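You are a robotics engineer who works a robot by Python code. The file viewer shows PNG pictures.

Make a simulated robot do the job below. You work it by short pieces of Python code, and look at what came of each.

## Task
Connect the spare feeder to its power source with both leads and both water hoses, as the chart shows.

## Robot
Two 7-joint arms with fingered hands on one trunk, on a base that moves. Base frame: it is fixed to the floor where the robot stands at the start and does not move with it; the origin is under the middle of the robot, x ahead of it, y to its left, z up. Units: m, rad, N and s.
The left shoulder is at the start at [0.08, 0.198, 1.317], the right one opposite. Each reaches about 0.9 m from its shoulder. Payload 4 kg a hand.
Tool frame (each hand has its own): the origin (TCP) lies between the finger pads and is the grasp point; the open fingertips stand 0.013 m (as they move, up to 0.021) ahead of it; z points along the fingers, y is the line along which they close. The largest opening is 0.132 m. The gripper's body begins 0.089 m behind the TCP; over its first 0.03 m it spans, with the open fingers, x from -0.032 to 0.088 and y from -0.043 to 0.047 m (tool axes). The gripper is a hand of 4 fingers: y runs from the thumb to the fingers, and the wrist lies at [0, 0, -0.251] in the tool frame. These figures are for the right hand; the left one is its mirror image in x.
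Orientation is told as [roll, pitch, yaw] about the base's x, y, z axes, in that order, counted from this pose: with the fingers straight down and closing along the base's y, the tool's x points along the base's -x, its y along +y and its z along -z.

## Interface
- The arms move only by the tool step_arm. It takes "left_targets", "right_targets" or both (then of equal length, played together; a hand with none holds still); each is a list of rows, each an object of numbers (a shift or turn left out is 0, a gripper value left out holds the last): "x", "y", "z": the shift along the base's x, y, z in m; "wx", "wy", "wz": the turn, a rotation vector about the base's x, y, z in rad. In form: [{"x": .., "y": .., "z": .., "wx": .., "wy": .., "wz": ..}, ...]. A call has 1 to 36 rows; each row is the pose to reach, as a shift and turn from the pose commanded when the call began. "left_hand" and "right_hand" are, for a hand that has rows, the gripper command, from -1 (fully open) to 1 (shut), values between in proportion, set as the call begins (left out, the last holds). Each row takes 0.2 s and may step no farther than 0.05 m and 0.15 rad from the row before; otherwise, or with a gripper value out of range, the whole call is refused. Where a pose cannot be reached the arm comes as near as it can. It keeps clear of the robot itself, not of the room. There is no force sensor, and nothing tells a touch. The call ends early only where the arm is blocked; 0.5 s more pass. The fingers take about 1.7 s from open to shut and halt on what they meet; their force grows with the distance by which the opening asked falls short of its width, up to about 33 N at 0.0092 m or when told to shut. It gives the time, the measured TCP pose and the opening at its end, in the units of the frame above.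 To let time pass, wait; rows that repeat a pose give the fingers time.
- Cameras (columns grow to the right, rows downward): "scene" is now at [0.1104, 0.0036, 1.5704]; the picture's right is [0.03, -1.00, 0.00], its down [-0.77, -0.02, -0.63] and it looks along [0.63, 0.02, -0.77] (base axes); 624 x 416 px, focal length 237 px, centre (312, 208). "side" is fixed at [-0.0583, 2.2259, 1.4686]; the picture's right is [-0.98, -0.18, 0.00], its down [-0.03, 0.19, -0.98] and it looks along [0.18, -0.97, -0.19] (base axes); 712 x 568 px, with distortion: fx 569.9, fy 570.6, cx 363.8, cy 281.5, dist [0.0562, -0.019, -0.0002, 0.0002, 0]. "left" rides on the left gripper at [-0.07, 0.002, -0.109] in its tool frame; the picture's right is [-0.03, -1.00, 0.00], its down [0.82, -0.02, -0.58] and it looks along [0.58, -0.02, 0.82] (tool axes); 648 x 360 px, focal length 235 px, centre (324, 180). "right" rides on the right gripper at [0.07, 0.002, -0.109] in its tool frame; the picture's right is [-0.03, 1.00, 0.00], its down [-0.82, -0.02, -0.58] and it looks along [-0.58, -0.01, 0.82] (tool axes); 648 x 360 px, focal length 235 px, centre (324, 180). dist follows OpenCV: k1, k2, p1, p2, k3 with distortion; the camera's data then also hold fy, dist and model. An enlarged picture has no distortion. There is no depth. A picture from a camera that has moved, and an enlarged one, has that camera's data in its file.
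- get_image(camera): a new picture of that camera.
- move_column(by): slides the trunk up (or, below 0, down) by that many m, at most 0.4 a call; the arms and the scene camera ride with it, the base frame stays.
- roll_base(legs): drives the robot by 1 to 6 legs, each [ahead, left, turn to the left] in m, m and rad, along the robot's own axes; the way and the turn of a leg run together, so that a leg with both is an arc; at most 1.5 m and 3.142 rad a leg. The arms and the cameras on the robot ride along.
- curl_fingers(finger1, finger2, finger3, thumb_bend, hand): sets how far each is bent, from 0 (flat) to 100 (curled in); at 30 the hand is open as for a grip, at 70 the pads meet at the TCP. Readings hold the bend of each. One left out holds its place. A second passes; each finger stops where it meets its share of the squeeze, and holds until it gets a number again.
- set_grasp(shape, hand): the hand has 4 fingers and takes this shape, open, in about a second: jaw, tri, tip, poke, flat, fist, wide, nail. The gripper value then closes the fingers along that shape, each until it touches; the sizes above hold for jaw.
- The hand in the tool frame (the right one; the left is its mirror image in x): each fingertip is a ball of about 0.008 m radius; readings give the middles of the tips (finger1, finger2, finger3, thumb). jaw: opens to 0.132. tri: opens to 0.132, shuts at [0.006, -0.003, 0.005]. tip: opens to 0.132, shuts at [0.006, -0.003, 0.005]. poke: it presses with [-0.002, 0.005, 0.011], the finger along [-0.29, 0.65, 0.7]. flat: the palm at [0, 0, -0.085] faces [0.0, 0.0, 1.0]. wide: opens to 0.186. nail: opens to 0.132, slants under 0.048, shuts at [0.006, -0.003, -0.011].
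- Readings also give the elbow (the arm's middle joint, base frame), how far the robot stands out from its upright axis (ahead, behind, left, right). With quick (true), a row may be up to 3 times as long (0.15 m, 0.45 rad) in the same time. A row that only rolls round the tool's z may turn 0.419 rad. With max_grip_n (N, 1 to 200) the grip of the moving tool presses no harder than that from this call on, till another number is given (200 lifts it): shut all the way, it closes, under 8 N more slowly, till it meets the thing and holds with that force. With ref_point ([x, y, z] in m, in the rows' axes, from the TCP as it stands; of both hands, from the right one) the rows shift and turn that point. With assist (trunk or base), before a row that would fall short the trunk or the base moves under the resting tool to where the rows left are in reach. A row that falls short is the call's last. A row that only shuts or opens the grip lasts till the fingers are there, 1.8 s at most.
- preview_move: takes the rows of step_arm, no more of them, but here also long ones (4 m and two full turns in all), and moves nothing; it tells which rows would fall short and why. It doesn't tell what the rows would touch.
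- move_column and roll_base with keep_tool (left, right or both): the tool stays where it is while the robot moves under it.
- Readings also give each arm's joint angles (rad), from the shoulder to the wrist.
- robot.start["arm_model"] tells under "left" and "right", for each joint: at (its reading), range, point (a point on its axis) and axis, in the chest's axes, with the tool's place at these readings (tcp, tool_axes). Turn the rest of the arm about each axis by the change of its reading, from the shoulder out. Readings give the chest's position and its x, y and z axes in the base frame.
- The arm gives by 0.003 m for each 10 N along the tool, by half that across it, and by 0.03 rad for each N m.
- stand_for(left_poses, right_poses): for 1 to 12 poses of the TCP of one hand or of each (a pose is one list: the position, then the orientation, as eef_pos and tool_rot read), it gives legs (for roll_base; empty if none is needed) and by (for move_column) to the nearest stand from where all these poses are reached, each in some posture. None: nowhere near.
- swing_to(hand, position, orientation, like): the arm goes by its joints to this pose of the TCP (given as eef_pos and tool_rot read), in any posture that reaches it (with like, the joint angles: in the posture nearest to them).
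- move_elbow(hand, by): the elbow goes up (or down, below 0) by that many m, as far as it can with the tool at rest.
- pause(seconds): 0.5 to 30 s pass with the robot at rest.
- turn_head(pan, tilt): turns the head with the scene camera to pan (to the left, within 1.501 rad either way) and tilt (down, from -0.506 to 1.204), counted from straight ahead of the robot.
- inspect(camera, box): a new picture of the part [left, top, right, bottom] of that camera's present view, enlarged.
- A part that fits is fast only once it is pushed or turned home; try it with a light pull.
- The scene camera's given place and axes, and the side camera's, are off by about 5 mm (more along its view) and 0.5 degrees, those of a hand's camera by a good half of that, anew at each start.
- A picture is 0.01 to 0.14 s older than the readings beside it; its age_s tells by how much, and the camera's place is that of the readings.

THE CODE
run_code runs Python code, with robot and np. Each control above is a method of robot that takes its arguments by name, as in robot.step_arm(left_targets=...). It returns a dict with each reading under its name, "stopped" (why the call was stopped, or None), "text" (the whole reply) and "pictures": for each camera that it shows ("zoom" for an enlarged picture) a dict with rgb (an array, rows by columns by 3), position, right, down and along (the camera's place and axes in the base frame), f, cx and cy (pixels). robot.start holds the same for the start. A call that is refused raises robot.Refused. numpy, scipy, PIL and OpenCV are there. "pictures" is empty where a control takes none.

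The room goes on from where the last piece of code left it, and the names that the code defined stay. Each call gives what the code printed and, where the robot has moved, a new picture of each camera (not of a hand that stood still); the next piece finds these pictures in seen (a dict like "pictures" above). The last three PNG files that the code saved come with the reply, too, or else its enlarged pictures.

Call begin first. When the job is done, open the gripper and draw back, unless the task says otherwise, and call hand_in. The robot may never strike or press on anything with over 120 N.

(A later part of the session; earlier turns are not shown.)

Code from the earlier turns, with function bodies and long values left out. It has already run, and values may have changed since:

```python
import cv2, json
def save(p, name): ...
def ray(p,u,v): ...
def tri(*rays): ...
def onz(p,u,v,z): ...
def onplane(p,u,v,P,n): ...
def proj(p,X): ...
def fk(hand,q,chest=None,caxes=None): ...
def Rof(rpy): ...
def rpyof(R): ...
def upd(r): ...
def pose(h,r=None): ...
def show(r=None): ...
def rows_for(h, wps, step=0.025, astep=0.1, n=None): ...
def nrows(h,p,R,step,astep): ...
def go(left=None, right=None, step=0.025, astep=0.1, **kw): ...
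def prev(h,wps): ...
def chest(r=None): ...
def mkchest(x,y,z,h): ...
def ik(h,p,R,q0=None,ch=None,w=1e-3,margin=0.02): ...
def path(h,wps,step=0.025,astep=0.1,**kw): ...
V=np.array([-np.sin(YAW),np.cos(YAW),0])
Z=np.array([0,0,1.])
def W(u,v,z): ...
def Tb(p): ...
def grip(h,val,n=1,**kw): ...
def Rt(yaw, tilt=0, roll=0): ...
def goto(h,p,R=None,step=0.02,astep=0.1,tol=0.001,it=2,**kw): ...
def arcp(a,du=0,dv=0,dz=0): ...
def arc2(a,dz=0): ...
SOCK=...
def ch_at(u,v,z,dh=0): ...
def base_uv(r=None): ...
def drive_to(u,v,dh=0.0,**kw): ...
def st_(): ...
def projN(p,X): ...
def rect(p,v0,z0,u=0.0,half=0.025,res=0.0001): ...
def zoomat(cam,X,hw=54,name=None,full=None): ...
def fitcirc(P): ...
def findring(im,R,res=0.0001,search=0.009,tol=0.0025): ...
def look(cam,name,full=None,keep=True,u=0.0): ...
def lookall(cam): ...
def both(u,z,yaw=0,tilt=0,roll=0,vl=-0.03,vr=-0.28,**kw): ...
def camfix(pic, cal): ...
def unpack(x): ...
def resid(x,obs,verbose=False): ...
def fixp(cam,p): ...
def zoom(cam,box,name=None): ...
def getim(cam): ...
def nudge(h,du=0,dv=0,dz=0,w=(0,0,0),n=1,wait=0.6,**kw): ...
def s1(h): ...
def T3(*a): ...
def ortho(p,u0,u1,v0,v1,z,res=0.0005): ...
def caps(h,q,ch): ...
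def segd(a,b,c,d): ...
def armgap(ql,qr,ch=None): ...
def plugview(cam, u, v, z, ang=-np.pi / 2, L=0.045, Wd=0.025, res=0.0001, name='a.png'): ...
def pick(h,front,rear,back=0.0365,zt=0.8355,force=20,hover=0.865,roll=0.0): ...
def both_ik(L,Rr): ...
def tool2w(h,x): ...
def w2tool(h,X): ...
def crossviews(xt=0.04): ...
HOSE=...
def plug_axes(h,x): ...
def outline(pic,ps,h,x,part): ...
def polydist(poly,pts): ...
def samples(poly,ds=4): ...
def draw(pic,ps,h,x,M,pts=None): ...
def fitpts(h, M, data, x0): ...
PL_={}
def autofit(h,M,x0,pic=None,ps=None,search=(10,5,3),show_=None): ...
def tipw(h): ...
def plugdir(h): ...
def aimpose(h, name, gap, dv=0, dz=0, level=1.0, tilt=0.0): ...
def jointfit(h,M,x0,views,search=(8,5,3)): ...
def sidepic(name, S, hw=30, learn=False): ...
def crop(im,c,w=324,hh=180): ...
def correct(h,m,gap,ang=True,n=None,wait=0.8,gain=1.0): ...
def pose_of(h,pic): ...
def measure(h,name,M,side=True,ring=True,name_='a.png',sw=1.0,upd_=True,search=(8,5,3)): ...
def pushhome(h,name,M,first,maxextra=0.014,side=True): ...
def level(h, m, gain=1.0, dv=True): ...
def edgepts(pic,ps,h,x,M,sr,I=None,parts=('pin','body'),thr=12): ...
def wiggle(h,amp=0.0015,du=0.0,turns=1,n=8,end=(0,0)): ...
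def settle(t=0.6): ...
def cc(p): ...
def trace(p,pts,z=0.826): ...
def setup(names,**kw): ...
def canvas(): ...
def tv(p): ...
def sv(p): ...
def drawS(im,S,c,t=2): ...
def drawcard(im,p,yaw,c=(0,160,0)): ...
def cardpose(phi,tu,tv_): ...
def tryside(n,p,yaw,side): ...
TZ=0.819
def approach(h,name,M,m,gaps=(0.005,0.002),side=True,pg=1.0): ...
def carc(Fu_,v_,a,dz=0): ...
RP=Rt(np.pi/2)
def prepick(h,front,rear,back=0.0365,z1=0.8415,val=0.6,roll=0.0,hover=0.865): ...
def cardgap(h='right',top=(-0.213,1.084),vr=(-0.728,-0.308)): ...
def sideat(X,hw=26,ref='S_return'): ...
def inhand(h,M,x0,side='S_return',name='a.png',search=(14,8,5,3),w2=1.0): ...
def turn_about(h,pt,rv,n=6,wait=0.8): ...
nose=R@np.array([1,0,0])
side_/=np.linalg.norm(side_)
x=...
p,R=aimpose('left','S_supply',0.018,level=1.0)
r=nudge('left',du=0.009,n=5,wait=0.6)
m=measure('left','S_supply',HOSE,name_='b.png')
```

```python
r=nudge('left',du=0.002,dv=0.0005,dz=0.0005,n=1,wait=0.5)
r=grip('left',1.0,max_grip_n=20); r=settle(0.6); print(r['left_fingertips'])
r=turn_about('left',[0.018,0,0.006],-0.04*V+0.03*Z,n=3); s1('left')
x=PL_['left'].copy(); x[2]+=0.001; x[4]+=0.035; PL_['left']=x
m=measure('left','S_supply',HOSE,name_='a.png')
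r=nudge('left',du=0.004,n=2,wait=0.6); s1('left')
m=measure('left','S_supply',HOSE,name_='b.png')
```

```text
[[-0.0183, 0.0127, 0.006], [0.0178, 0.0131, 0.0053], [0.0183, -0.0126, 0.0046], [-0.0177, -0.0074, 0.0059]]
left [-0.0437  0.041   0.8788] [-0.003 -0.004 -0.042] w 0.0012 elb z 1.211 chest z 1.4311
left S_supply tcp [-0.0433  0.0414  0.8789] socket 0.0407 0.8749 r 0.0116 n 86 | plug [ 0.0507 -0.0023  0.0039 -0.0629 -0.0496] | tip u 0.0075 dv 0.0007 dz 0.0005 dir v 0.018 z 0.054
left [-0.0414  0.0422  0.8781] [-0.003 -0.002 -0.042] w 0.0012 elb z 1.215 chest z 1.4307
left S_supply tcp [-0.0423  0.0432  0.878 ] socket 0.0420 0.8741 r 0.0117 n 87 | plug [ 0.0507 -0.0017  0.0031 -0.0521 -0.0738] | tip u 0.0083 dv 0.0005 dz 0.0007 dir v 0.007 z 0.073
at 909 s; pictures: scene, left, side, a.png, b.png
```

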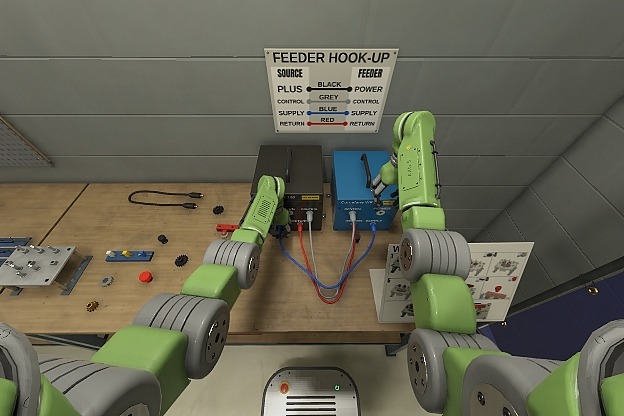

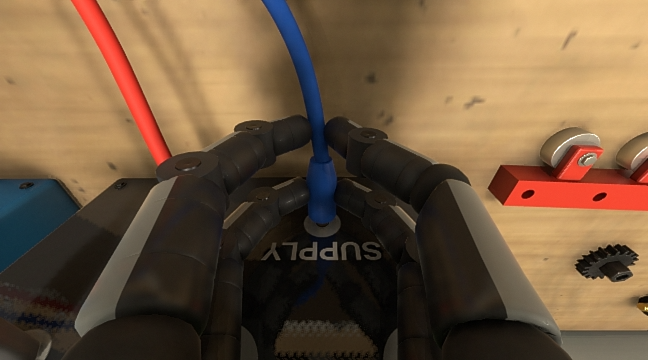

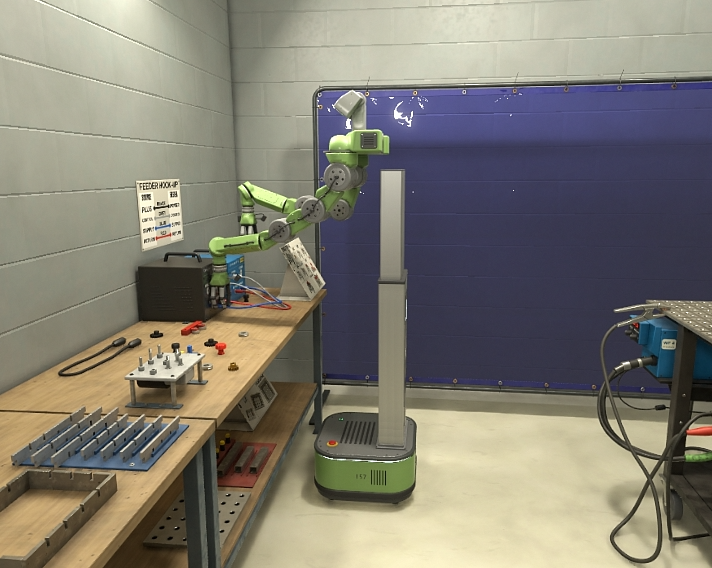

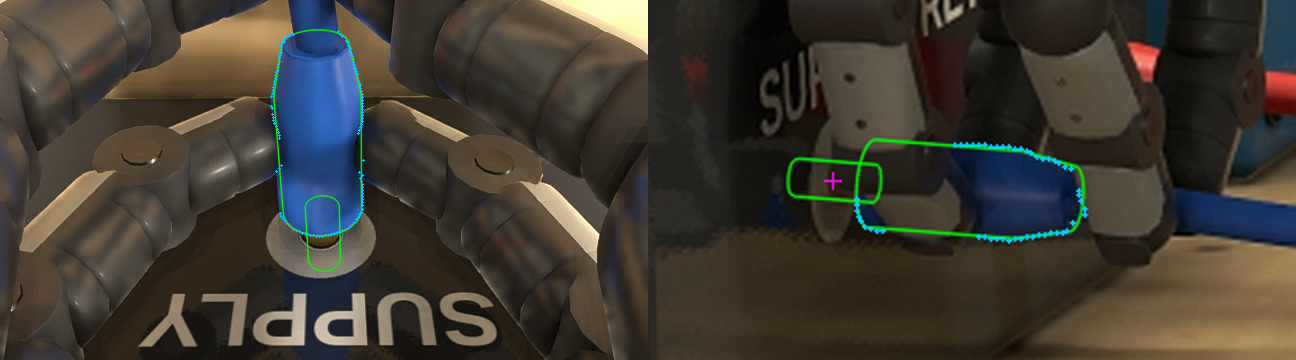

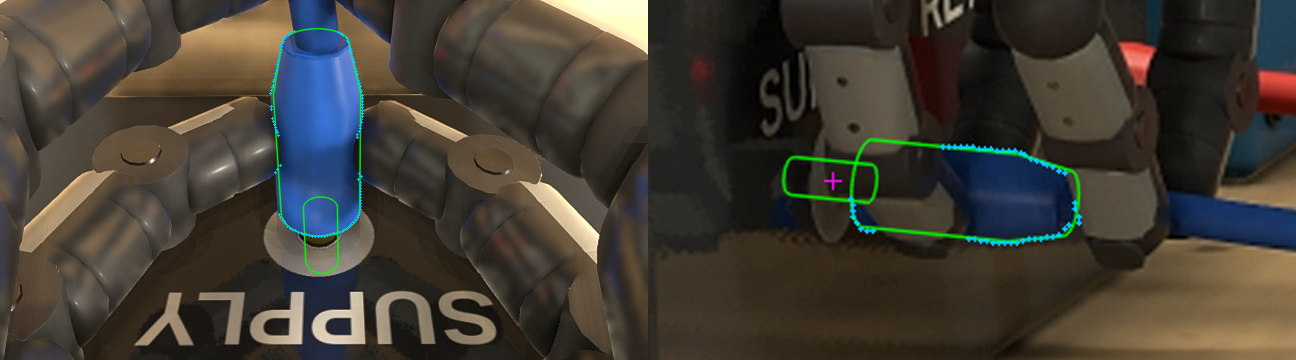

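```python
r=nudge('left',du=-0.0025,dz=0.0022,n=2,wait=0.5)
r=wiggle('left',0.001,du=0.001); s1('left')
x=PL_['left'].copy(); x[2]+=0.0015; x[4]+=0.05; PL_['left']=x
m=measure('left','S_supply',HOSE,name_='a.png')
```

```text
left [-0.0415  0.042   0.881 ] [-0.004 -0.001 -0.042] w 0.0011 elb z 1.214 chest z 1.4313
left S_supply tcp [-0.0409  0.043   0.8818] socket 0.0413 0.8754 r 0.0117 n 87 | plug [ 0.0508 -0.0011  0.0061 -0.0447 -0.0057] | tip u 0.0099 dv 0.0005 dz 0.0002 dir v -0.001 z 0.007
at 913 s; pictures: scene, side, a.png
```

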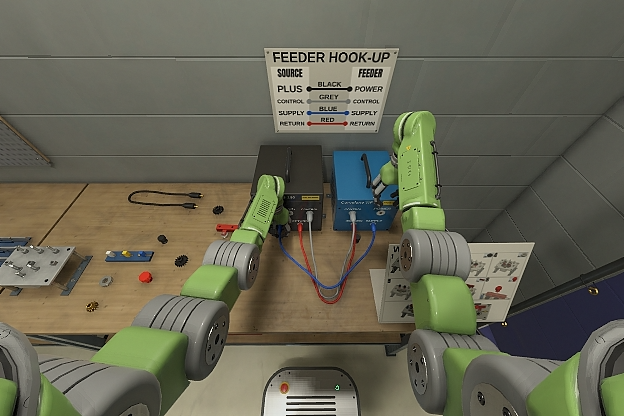

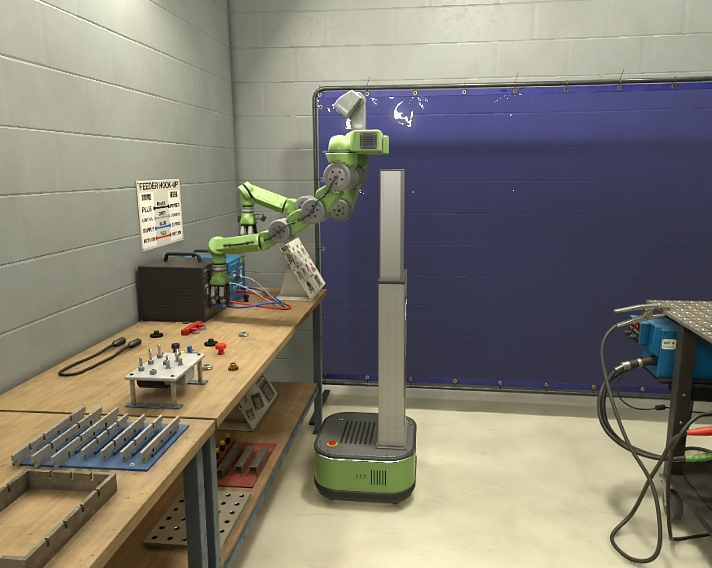

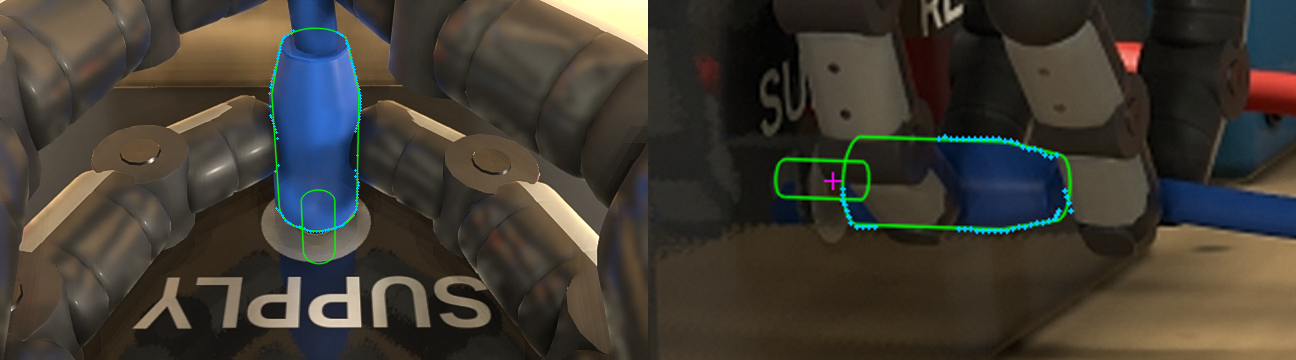

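```python
r=nudge('left',du=0.004,n=2,wait=0.6); s1('left')
m=measure('left','S_supply',HOSE,name_='a.png'); cmd=0.0155
for i in range(3):
    if m[0]>0.0138: break
    r=wiggle('left',0.0012,du=0.002); cmd+=0.002; s1('left')
    m=measure('left','S_supply',HOSE,name_='b.png')
print(cmd,r['left_fingertips'])
```

```text
left [-0.0407  0.0425  0.8808] [-0.004  0.001 -0.041] w 0.0012 elb z 1.217 chest z 1.4317
left S_supply tcp [-0.0394  0.042   0.8814] socket 0.0405 0.8760 r 0.0115 n 86 | plug [ 0.0499 -0.0012  0.0058 -0.0459  0.0054] | tip u 0.0105 dv 0.0005 dz -0.0004 dir v 0.001 z -0.005
left [-0.04    0.0428  0.8805] [-0.005  0.002 -0.042] w 0.0011 elb z 1.218 chest z 1.4309
left S_supply tcp [-0.0397  0.0432  0.8804] socket 0.0418 0.8744 r 0.0117 n 86 | plug [ 0.0503 -0.0013  0.0057 -0.0492 -0.0204] | tip u 0.0106 dv 0.0006 dz 0.0002 dir v 0.006 z 0.018
left [-0.0366  0.0421  0.8807] [-0.001  0.    -0.042] w 0.0011 elb z 1.221 chest z 1.4309
left S_supply tcp [-0.038   0.0416  0.8794] socket 0.0402 0.8725 r 0.0117 n 86 | plug [ 0.0509 -0.0013  0.0061 -0.0456 -0.034 ] | tip u 0.0128 dv 0.0005 dz 0.0007 dir v 0.003 z 0.033
left [-0.036   0.0422  0.8802] [-0.003  0.    -0.043] w 0.0012 elb z 1.223 chest z 1.4309
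left S_supply tcp [-0.0359  0.0419  0.8798] socket 0.0402 0.8733 r 0.0117 n 86 | plug [ 0.0504 -0.0009  0.0061 -0.0411 -0.0209] | tip u 0.0145 dv 0.0003 dz 0.0003 dir v -0.004 z 0.020
0.021500000000000005 [[-0.0183, 0.0142, 0.0061], [0.0177, 0.013, 0.0051], [0.0183, -0.0126, 0.0046], [-0.0177, -0.0074, 0.0059]]
at 926 s; pictures: scene, left, side, a.png, b.png
```

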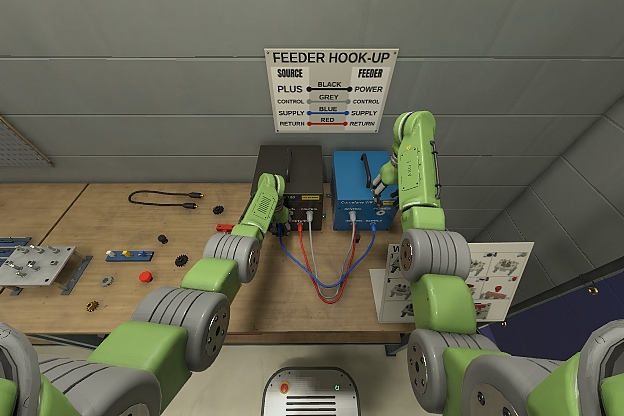

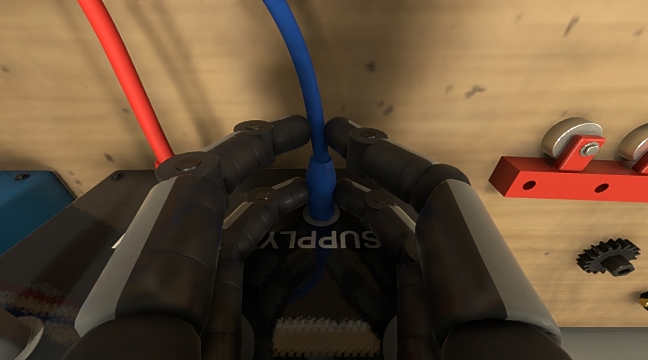

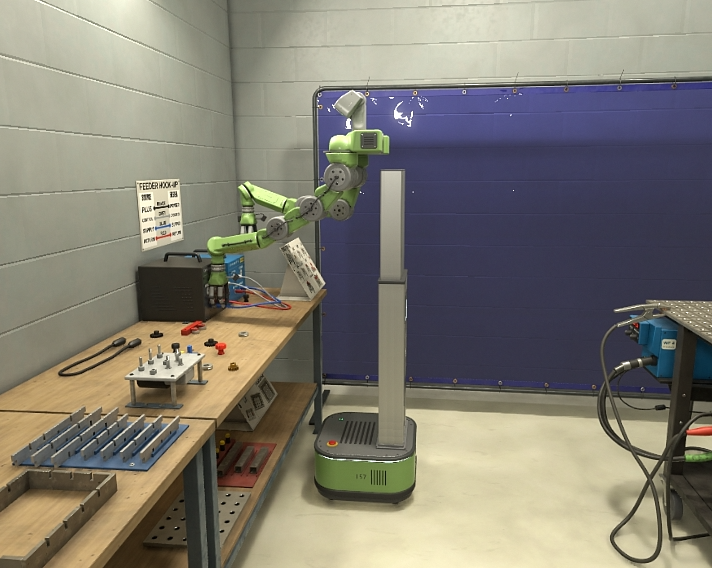

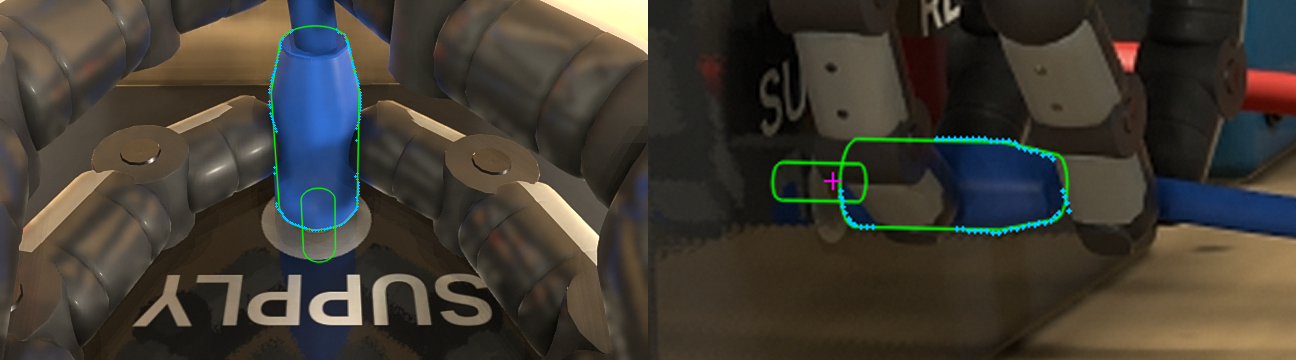

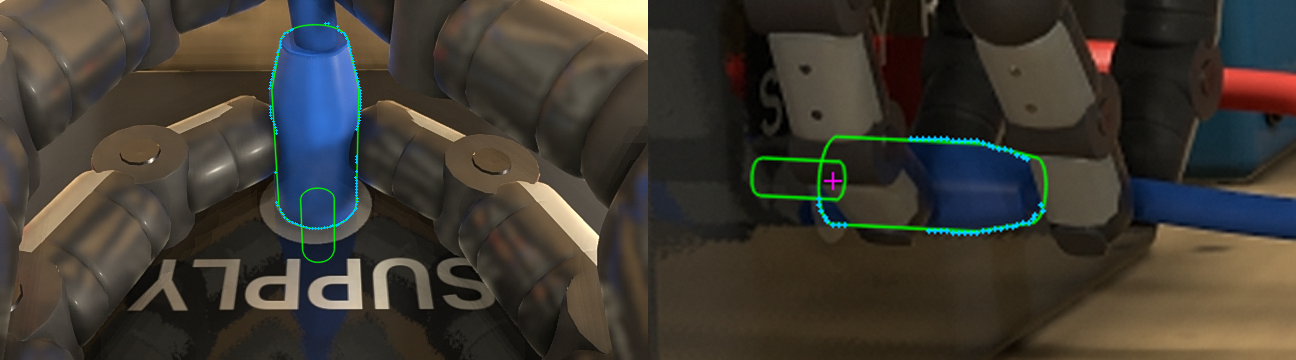

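```python
r=nudge('left',du=0.002,n=1,wait=0.6); s1('left')
m=measure('left','S_supply',HOSE,name_='a.png')
r=nudge('left',du=-0.0085,n=4,wait=0.6); s1('left')
r=nudge('left',du=-0.003,n=2,wait=0.6); s1('left')
m=measure('left','S_supply',HOSE,name_='b.png')
r=nudge('left',du=0.003,n=2,wait=0.6); s1('left')
if m[0]>0.0135:
    r=grip('left',0.55); r=settle(0.8)
    r=nudge('left',du=-0.008,dz=0.025,n=5,wait=0.6); s1('left')
    zoom('left',[270,120,378,230],'c.png')
    r=nudge('left',du=-0.01,dz=0.06,n=5,wait=0.6); s1('left')
```

```text
left [-0.0357  0.0419  0.88  ] [-0.003  0.002 -0.042] w 0.0012 elb z 1.227 chest z 1.432
left S_supply tcp [-0.0356  0.0416  0.8796] socket 0.0402 0.8733 r 0.0117 n 86 | plug [ 0.0503 -0.0011  0.0058 -0.0448 -0.0262] | tip u 0.0146 dv 0.0004 dz 0.0003 dir v 0.002 z 0.024
left [-0.0355  0.0425  0.8805] [-0.    -0.003 -0.043] w 0.0011 elb z 1.214 chest z 1.4309
left [-0.0369  0.042   0.8825] [-0.002 -0.008 -0.042] w 0.0011 elb z 1.214 chest z 1.4318
left S_supply tcp [-0.0365  0.0423  0.8816] socket 0.0407 0.8740 r 0.0117 n 85 | plug [ 0.0511 -0.001   0.0079 -0.0423  0.0185] | tip u 0.0147 dv 0.0003 dz 0.0000 dir v -0.002 z -0.011
left [-0.0366  0.0415  0.882 ] [-0.001 -0.005 -0.042] w 0.0011 elb z 1.215 chest z 1.4317
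left [-0.045   0.0422  0.9069] [-0.002 -0.01  -0.043] w 0.0303 elb z 1.203 chest z 1.4312
left [-0.0552  0.0413  0.9686] [-0.003 -0.01  -0.043] w 0.0303 elb z 1.209 chest z 1.4312
at 938 s; pictures: scene, left, side, a.png, b.png, c.png
```

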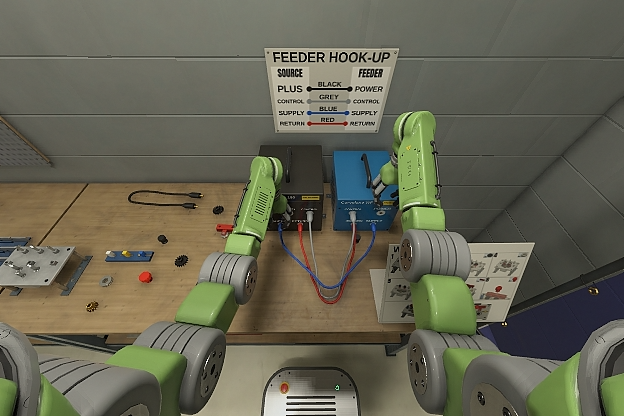

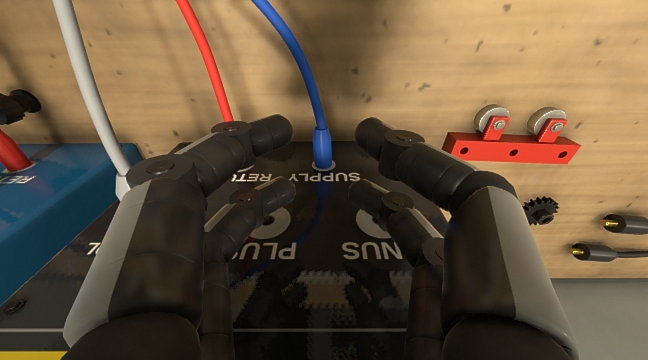

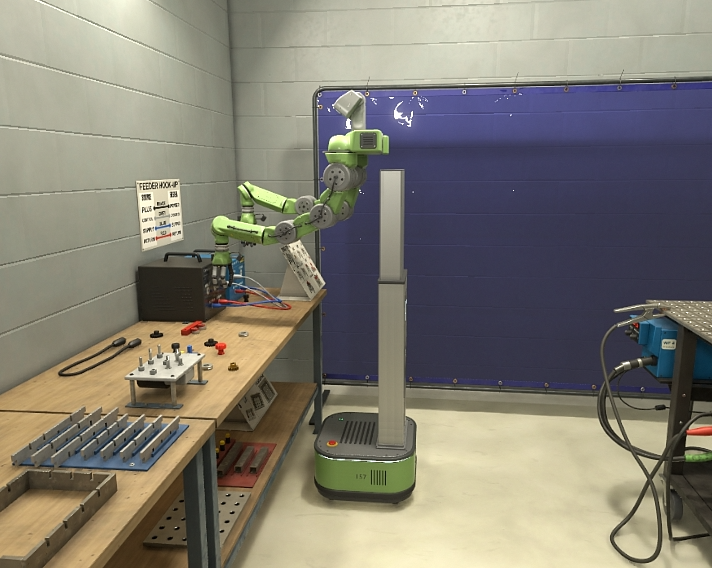

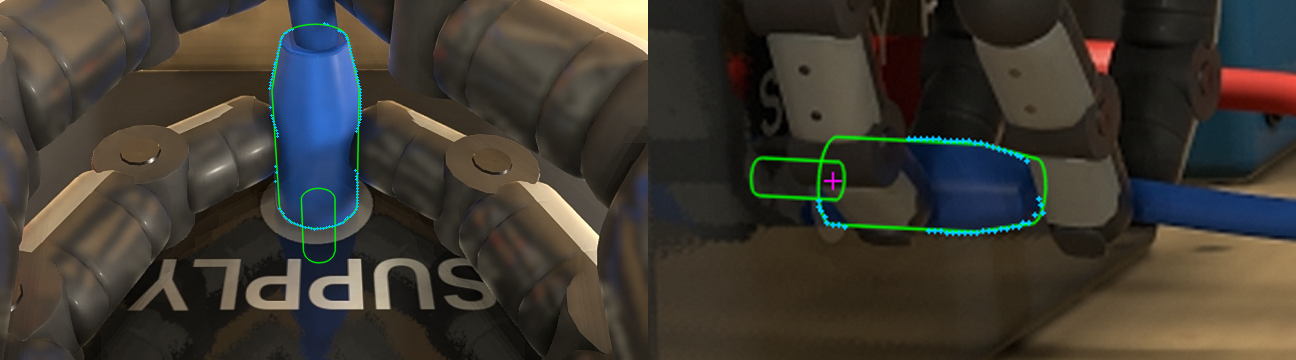

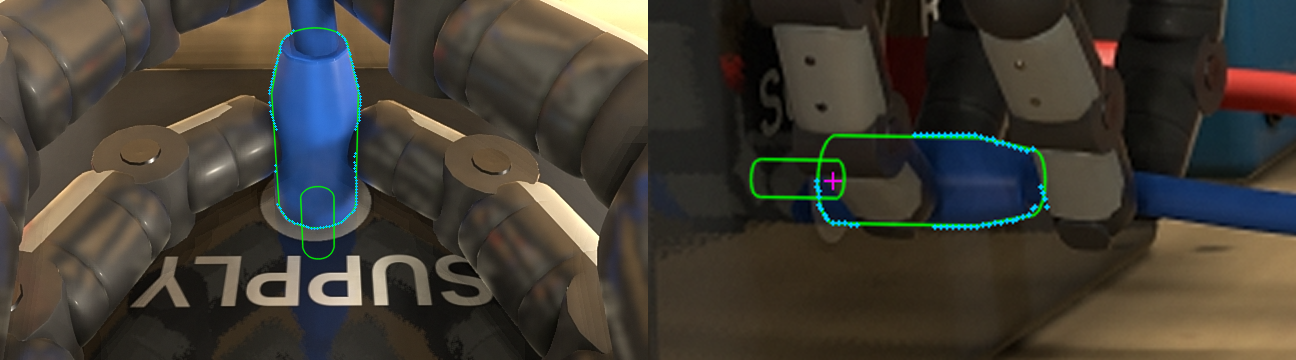

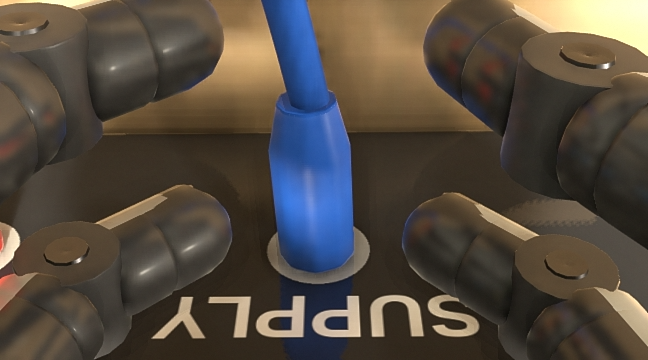

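```python
r=go(left=(W(-0.06,0.06,1.14),Rt(np.pi)),right=(W(-0.08,-0.36,1.15),Rt(0)),step=0.02)
r=grip('left',-0.3)
r=go(left=(W(-0.006,0.09,1.14),Rt(np.pi/2)),step=0.02,astep=0.12); r=settle(0.8); s1('left')
def edgeview(cam,names,hw=22):
    full=getim(cam); o=[]
    for n in names:
        X=W(-0.012,*SOCK[n]); c=proj(full,X)
        x0=int(np.clip(c[0]-54,0,648-108)); y0=int(np.clip(c[1]-30,0,360-60))
        p=zoom(cam,[x0,y0,x0+108,y0+60]); c=proj(p,X); im=np.asarray(p['rgb'])
        a=int(np.clip(c[0]-110,0,im.shape[1]-220)); b=int(np.clip(c[1]-80,0,im.shape[0]-160))
        t=cv2.resize(im[b:b+160,a:a+220],None,fx=2.5,fy=2.5,interpolation=cv2.INTER_CUBIC); cv2.putText(t,n,(5,20),0,0.7,(0,255,0),2); o.append(t)
    print('camera',Tb(full['position']))
    return np.hstack(o)
save(edgeview('left',['S_supply','S_return','S_control']),'a.png')
r=go(left=(W(-0.006,-0.11,1.14),Rt(np.pi/2)),step=0.02); r=settle(0.8); s1('left')
save(edgeview('left',['F_supply','F_return','F_control']),'b.png')
```

```text
left [-0.0073  0.0903  1.1395] [ 0.     0.002 -1.573] w 0.0834 elb z 1.345 chest z 1.4311
camera [-0.0093  0.1558  1.2425]
left off by [ 0.0012 -0.0007  0.0033] 0.004
left [-0.0044 -0.1108  1.1434] [ 0.     0.002 -1.573] w 0.0834 elb z 1.369 chest z 1.4333
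camera [-0.0046 -0.0448  1.2458]
at 948 s; pictures: scene, right, left, side, a.png, b.png
```

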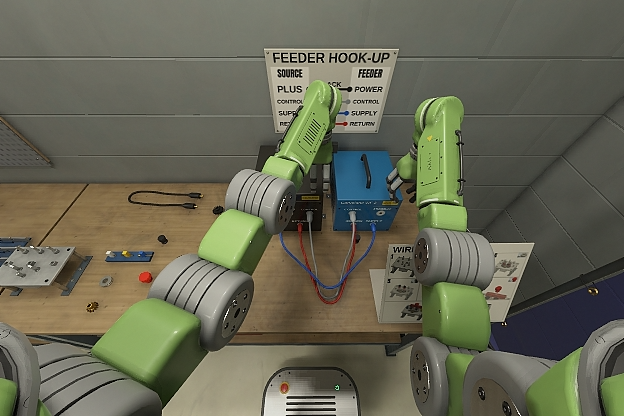

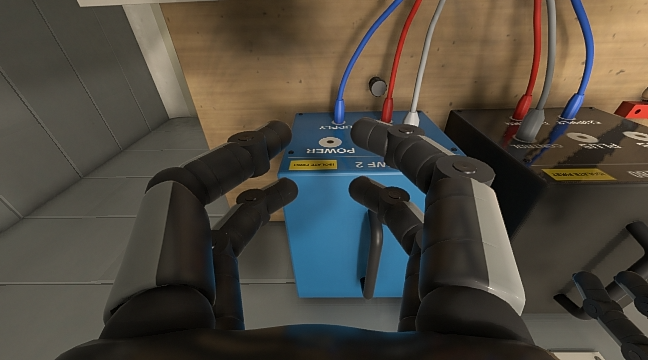

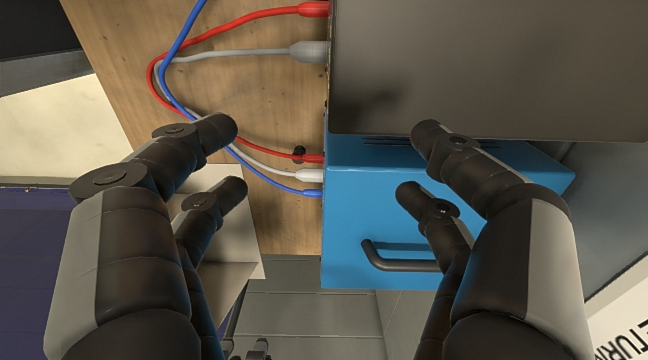

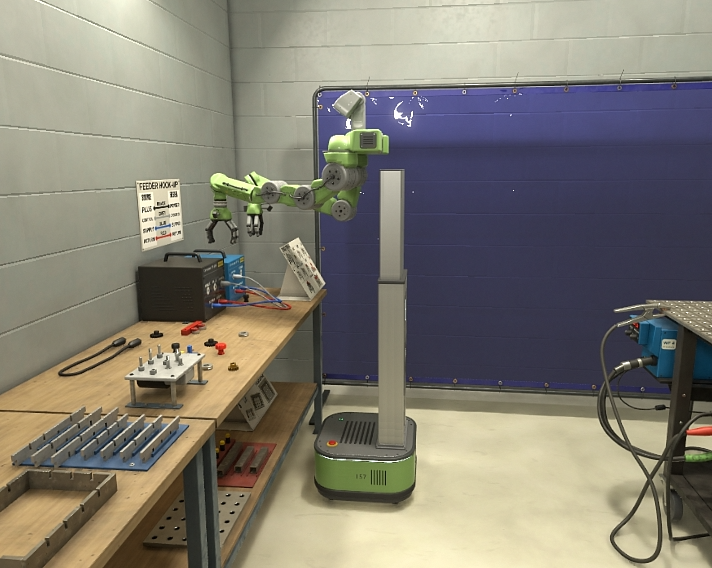

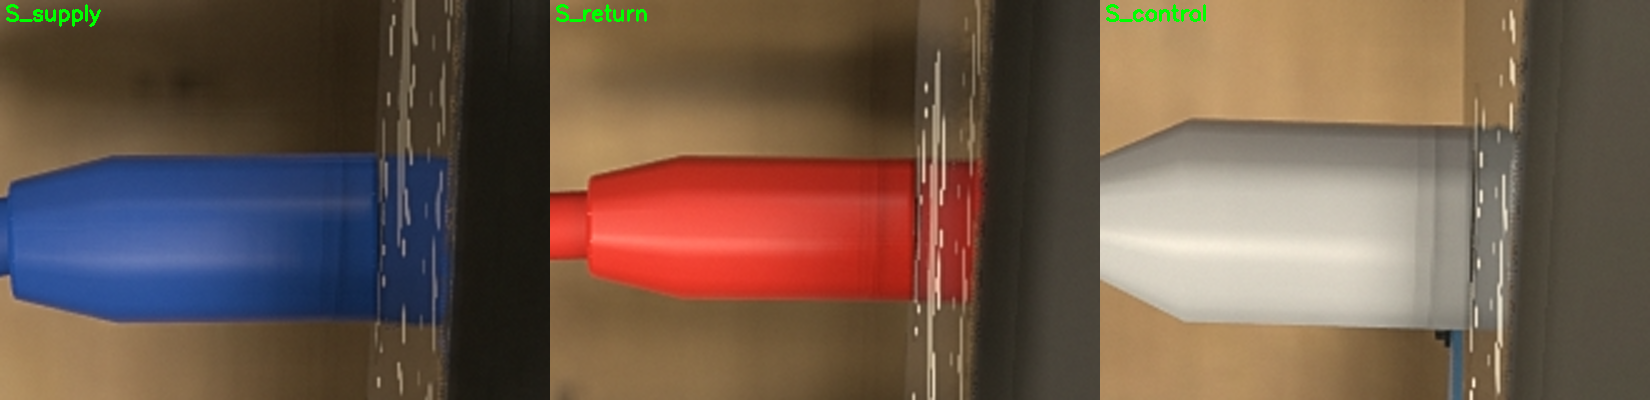

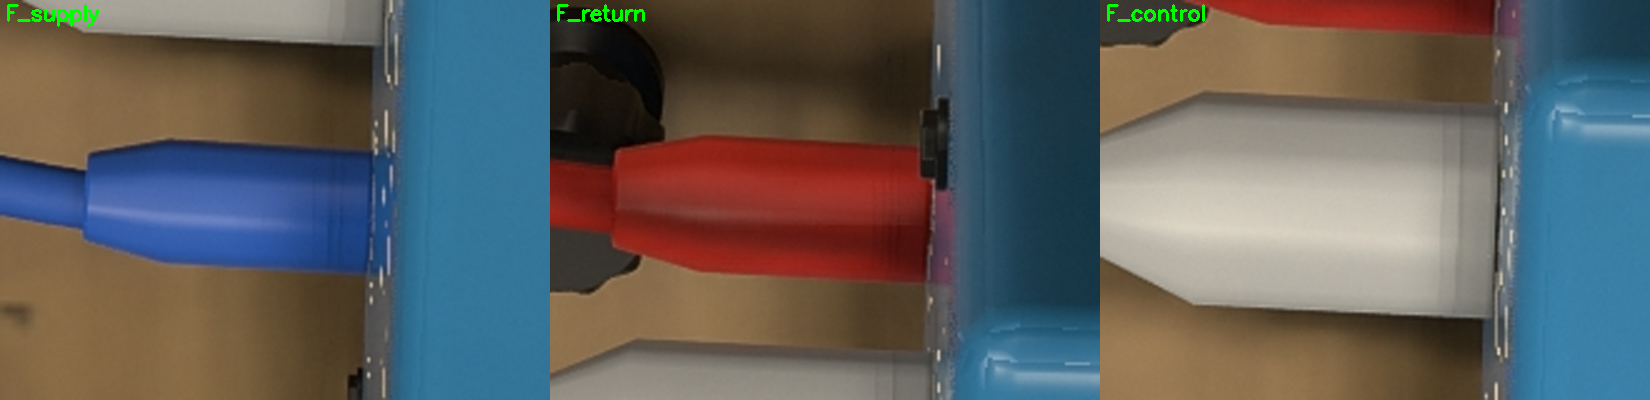

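```python
r=grip('left',0.35)
r=go(left=(W(-0.07,0.10,1.15),Rt(np.pi)),right=(W(-0.07,-0.28,1.15),Rt(0)),step=0.025,astep=0.14); r=settle(0.8); st_()
LOOPS3=dict(scene=zoomat('scene',W(-0.15,-0.15,0.88),hw=80,name='a.png',full=getim('scene')),side=zoomat('side',W(-0.15,-0.15,0.9),hw=55,name='b.png'))
r=drive_to(-0.72,0.49); 
r=drive_to(base_uv()[0],base_uv()[1],-1.13); st_()
```

```text
left uvz [-0.0712  0.0987  1.15  ] rotvec(u,v,z) [0.002 0.    0.006] w 0.0433 q [-0.031, 0.342, 1.108, 0.618, 1.833, 2.871, 0.298] elbow [-0.361  0.105  1.29 ]
right uvz [-0.0706 -0.2785  1.1508] rotvec(u,v,z) [-0.004 -0.004  0.001] w 0.0304 q [-0.005, 0.321, 1.299, 0.354, 2.086, 2.587, 0.522] elbow [-0.368 -0.278  1.316]
base [-0.6676 -0.0829  0.001 ] chest z 1.4317 t 955.3
base [-0.7244  0.4952  0.014 ]
base [-0.7256  0.4958 -1.144 ]
left uvz [-0.3114  0.0273  1.1492] rotvec(u,v,z) [ 0.001 -0.002 -1.142] w 0.0433 q [-0.031, 0.342, 1.108, 0.618, 1.833, 2.873, 0.298] elbow [-0.427  0.294  1.289]
right uvz [-0.655  -0.1323  1.1504] rotvec(u,v,z) [-0.003 -0.002 -1.145] w 0.0304 q [-0.003, 0.323, 1.295, 0.354, 2.086, 2.585, 0.522] elbow [-0.781  0.141  1.318]
base [-0.7256  0.4958 -1.144 ] chest z 1.4319 t 964.7
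at 965 s; pictures: scene, right, left, side, a.png, b.png
```

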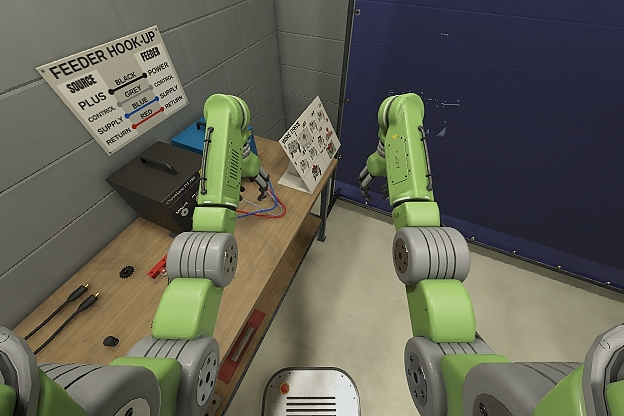

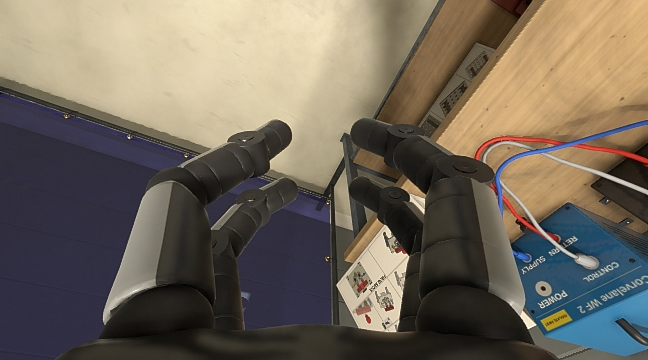

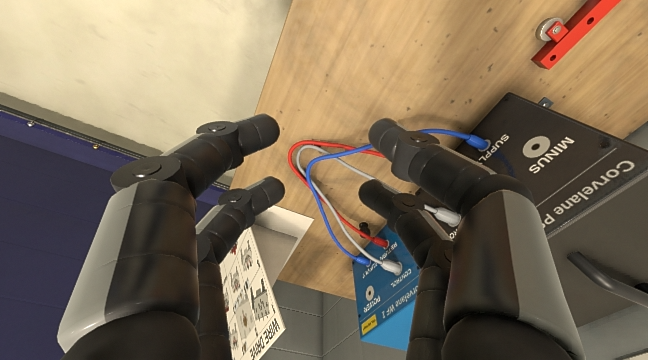

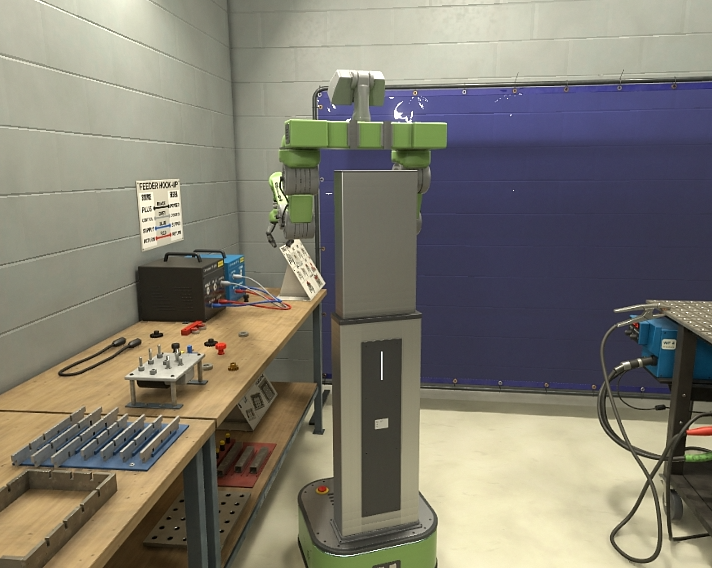

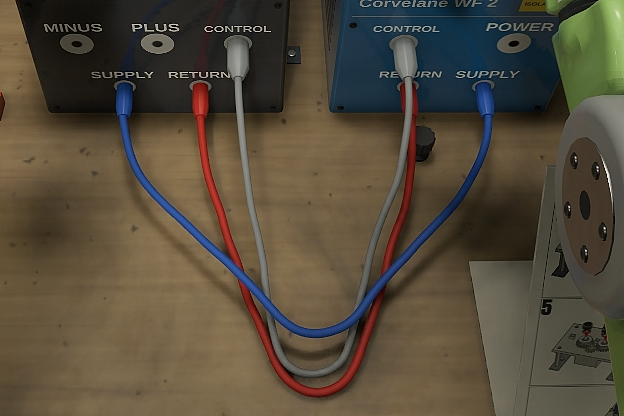

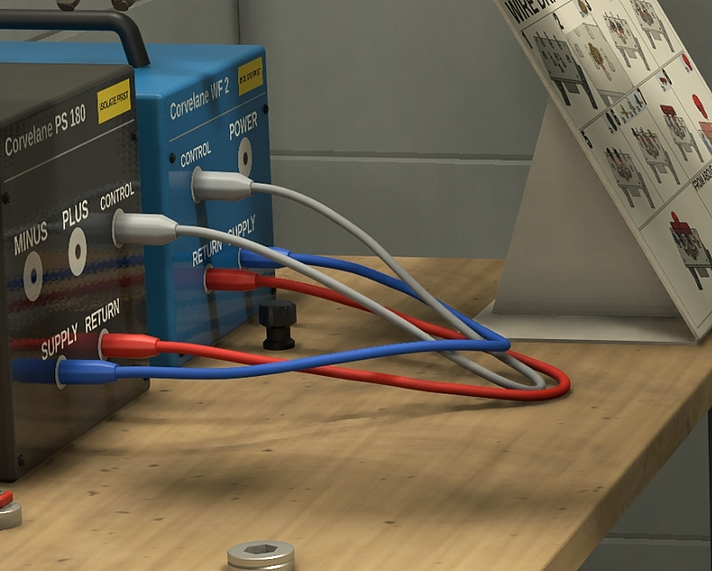

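```python
r=drive_to(-0.666,0.495,-1.144); print(r.get('stopped'))
r=path('left',[(W(-0.06,0.25,1.15),Rt(np.pi-1.3)),(W(0.06,0.42,1.14),Rt(np.pi/2+0.1)),(W(0.12,0.50,1.13),RP)],step=0.03,astep=0.1); r=settle(0.5); st_()
r=upd(robot.move_column(by=-0.2)); r=settle(0.6); st_()
```

```text
base [-0.6641  0.4886 -1.148 ]
None
left uvz [0.1252 0.4993 1.1295] rotvec(u,v,z) [-0.003 -0.    -1.571] w 0.0433 q [1.145, 0.675, 0.951, 0.216, 2.281, 2.335, -0.866] elbow [-0.181  0.501  1.334]
right uvz [-0.5962 -0.1339  1.1495] rotvec(u,v,z) [-0.007  0.001 -1.144] w 0.0304 q [-0.002, 0.347, 1.311, 0.325, 2.07, 2.604, 0.503] elbow [-0.726  0.136  1.314]
base [-0.6642  0.4886 -1.148 ] chest z 1.4219 t 973.1
left uvz [0.1234 0.4987 0.9299] rotvec(u,v,z) [-0.003 -0.    -1.571] w 0.0433 q [1.145, 0.67, 0.934, 0.239, 2.278, 2.339, -0.866] elbow [-0.182  0.503  1.135]
right uvz [-0.5967 -0.1333  0.9508] rotvec(u,v,z) [-0.006  0.003 -1.144] w 0.0304 q [-0.003, 0.34, 1.293, 0.349, 2.065, 2.611, 0.499] elbow [-0.722  0.136  1.114]
base [-0.6642  0.4886 -1.148 ] chest z 1.225 t 976.7
at 977 s; pictures: scene, right, left, side
```

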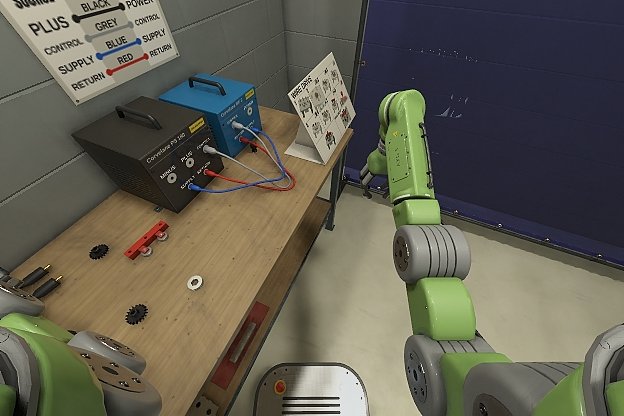

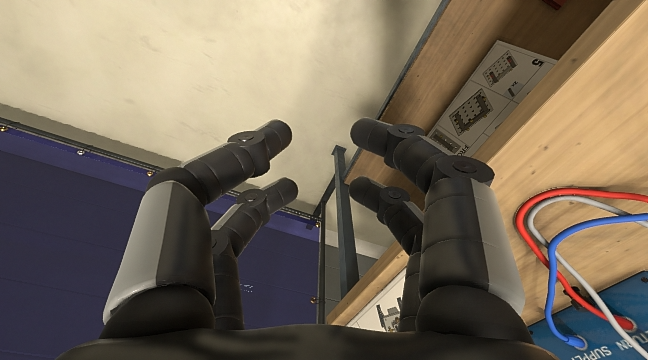

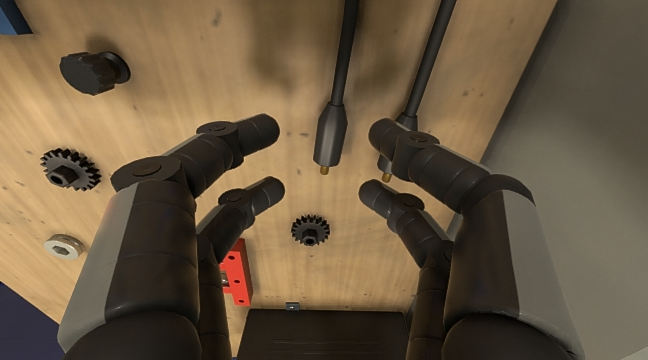

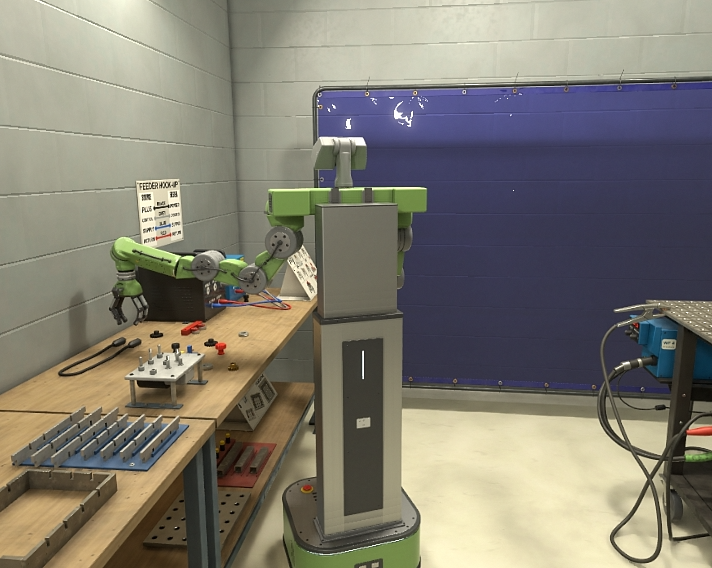

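```python
pl=getim('left'); zc=TZ+0.0125
for px in [(324,170),(327,158),(333,118),(386,178),(408,120)]: print(Tb(onz(pl,*px,zc)))
r=goto('left',W(0.134,0.475,0.90),RP); s1('left')
f,_=plugview('left',0.133,0.468,zc,-np.pi/2,L=0.05)
zoomat('side',W(0.165,0.46,0.83),hw=16,name='b.png'); zoomat('scene',W(0.165,0.45,0.83),hw=26,name='c.png');
```

```text
[0.1263 0.4358 0.8315]
[0.1289 0.4499 0.8315]
[0.1326 0.4905 0.8315]
[0.1909 0.4279 0.8315]
[0.1989 0.4906 0.8315]
left [0.1338 0.4751 0.9016] [-0.005  0.006 -1.572] w 0.0433 elb z 1.117 chest z 1.2166
at 980 s; pictures: scene, left, side, a.png, b.png, c.png
```

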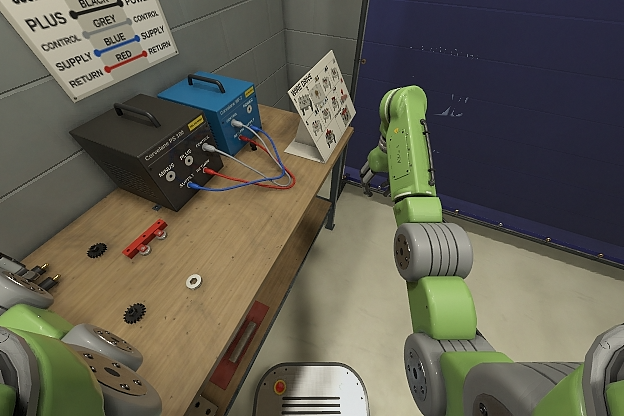

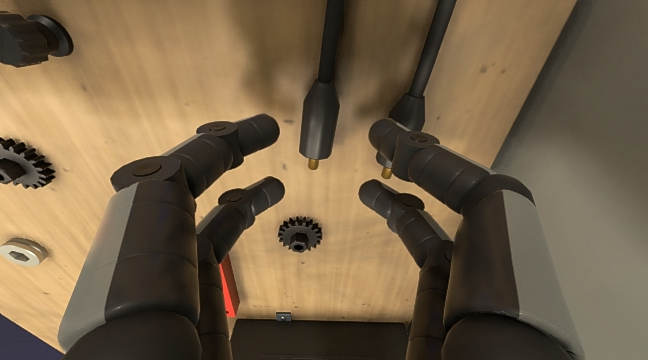

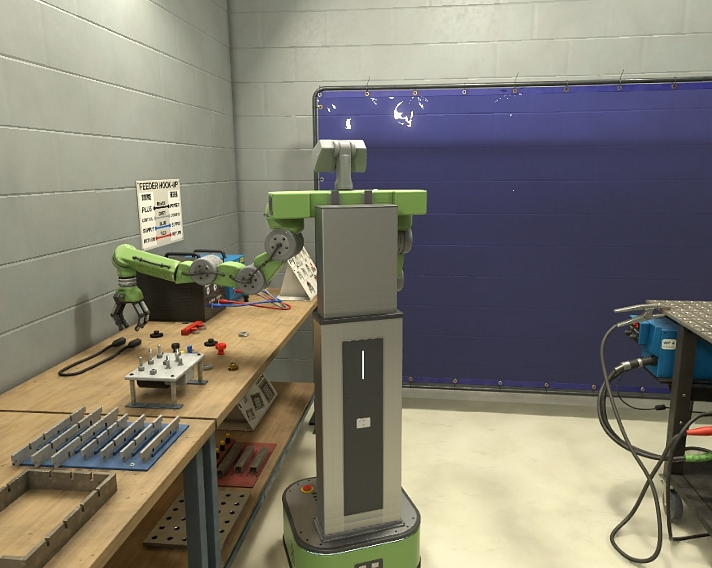

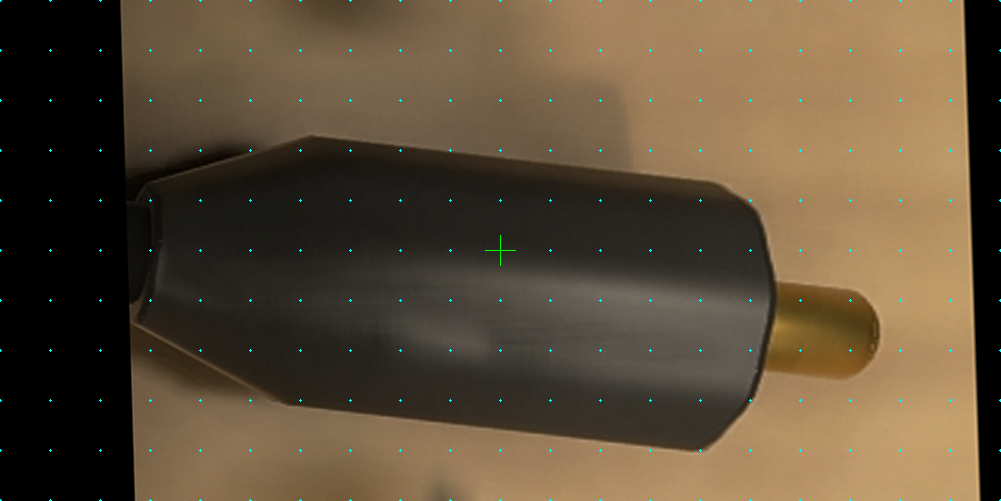

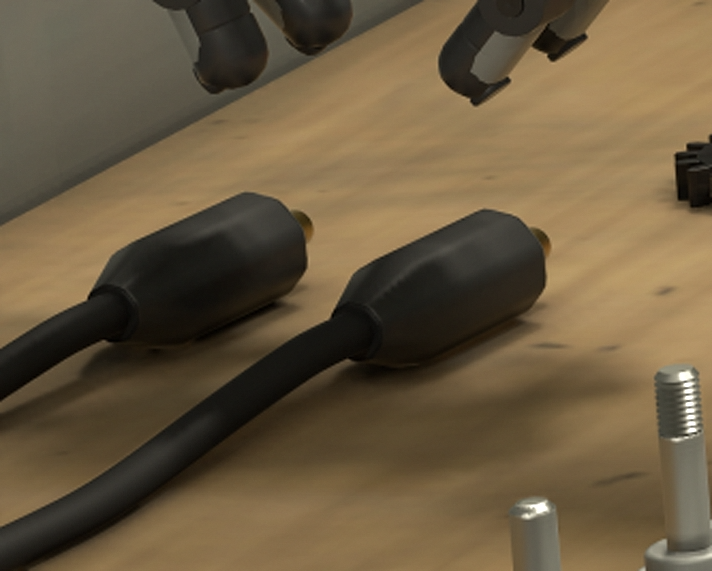

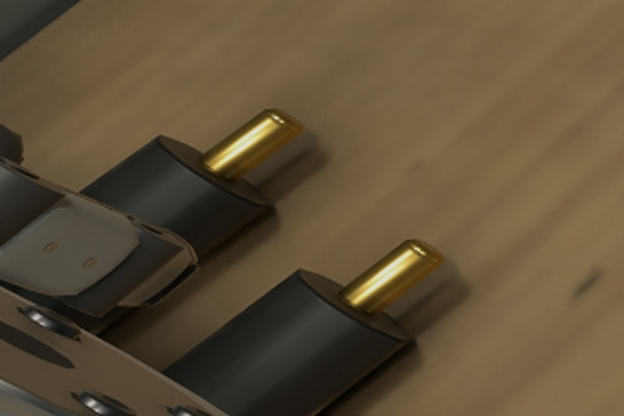

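```python
BLACK={'pin':[(0.0003,0.0042),(0.001,0.0045),(0.0165,0.0045)],'body':[(0.016,0.0134),(0.057,0.0134),(0.0725,0.007)],'Lp':0.016,'L':0.0725}
zc=TZ+0.0134
for ti in (0,0.04,0.08,0.12):
    for cz in (1.15,1.19,1.216):
        q,e,a=ik('left',W(0.198,0.481,0.838),Rt(np.pi/2-0.1,ti),ch=ch_at(*base_uv()[:2],cz,base_uv()[2])); print(ti,cz,round(e,4),q.round(2))
r=upd(robot.move_column(by=-0.02))
r=goto('left',W(0.193,0.485,0.895),Rt(np.pi/2-0.1,0.08)); s1('left')
f,_=plugview('left',0.196,0.465,zc,-np.pi/2-0.1,L=0.05)
```

```text
0 1.15 0.0041 [ 1.12  1.47 -0.21  0.33  2.52  1.93 -0.7 ]
0 1.19 0.0071 [ 1.12  1.41 -0.21  0.33  2.56  1.83 -0.65]
0 1.216 0.0098 [ 1.12  1.37 -0.21  0.33  2.59  1.77 -0.62]
0.04 1.15 0.0 [ 1.12  1.31  0.04  0.29  2.51  1.95 -0.71]
0.04 1.19 0.0012 [ 1.12  1.4  -0.2   0.33  2.58  1.8  -0.64]
0.04 1.216 0.004 [ 1.12  1.37 -0.21  0.33  2.61  1.73 -0.61]
0.08 1.15 0.0 [ 1.12  1.13  0.27  0.28  2.49  1.97 -0.72]
0.08 1.19 0.0 [ 1.12  1.15  0.16  0.3   2.55  1.85 -0.66]
0.08 1.216 0.0 [ 1.12  1.2   0.03  0.3   2.6   1.76 -0.62]
0.12 1.15 0.0 [ 1.12  1.01  0.41  0.31  2.49  1.97 -0.72]
0.12 1.19 0.0 [ 1.12  1.01  0.33  0.32  2.55  1.86 -0.67]
0.12 1.216 0.0 [ 1.12  1.03  0.25  0.32  2.58  1.78 -0.63]
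left [0.1923 0.485  0.8943] [ 0.075 -0.058 -1.664] w 0.0433 elb z 1.128 chest z 1.1974
at 984 s; pictures: scene, right, left, side, a.png
```

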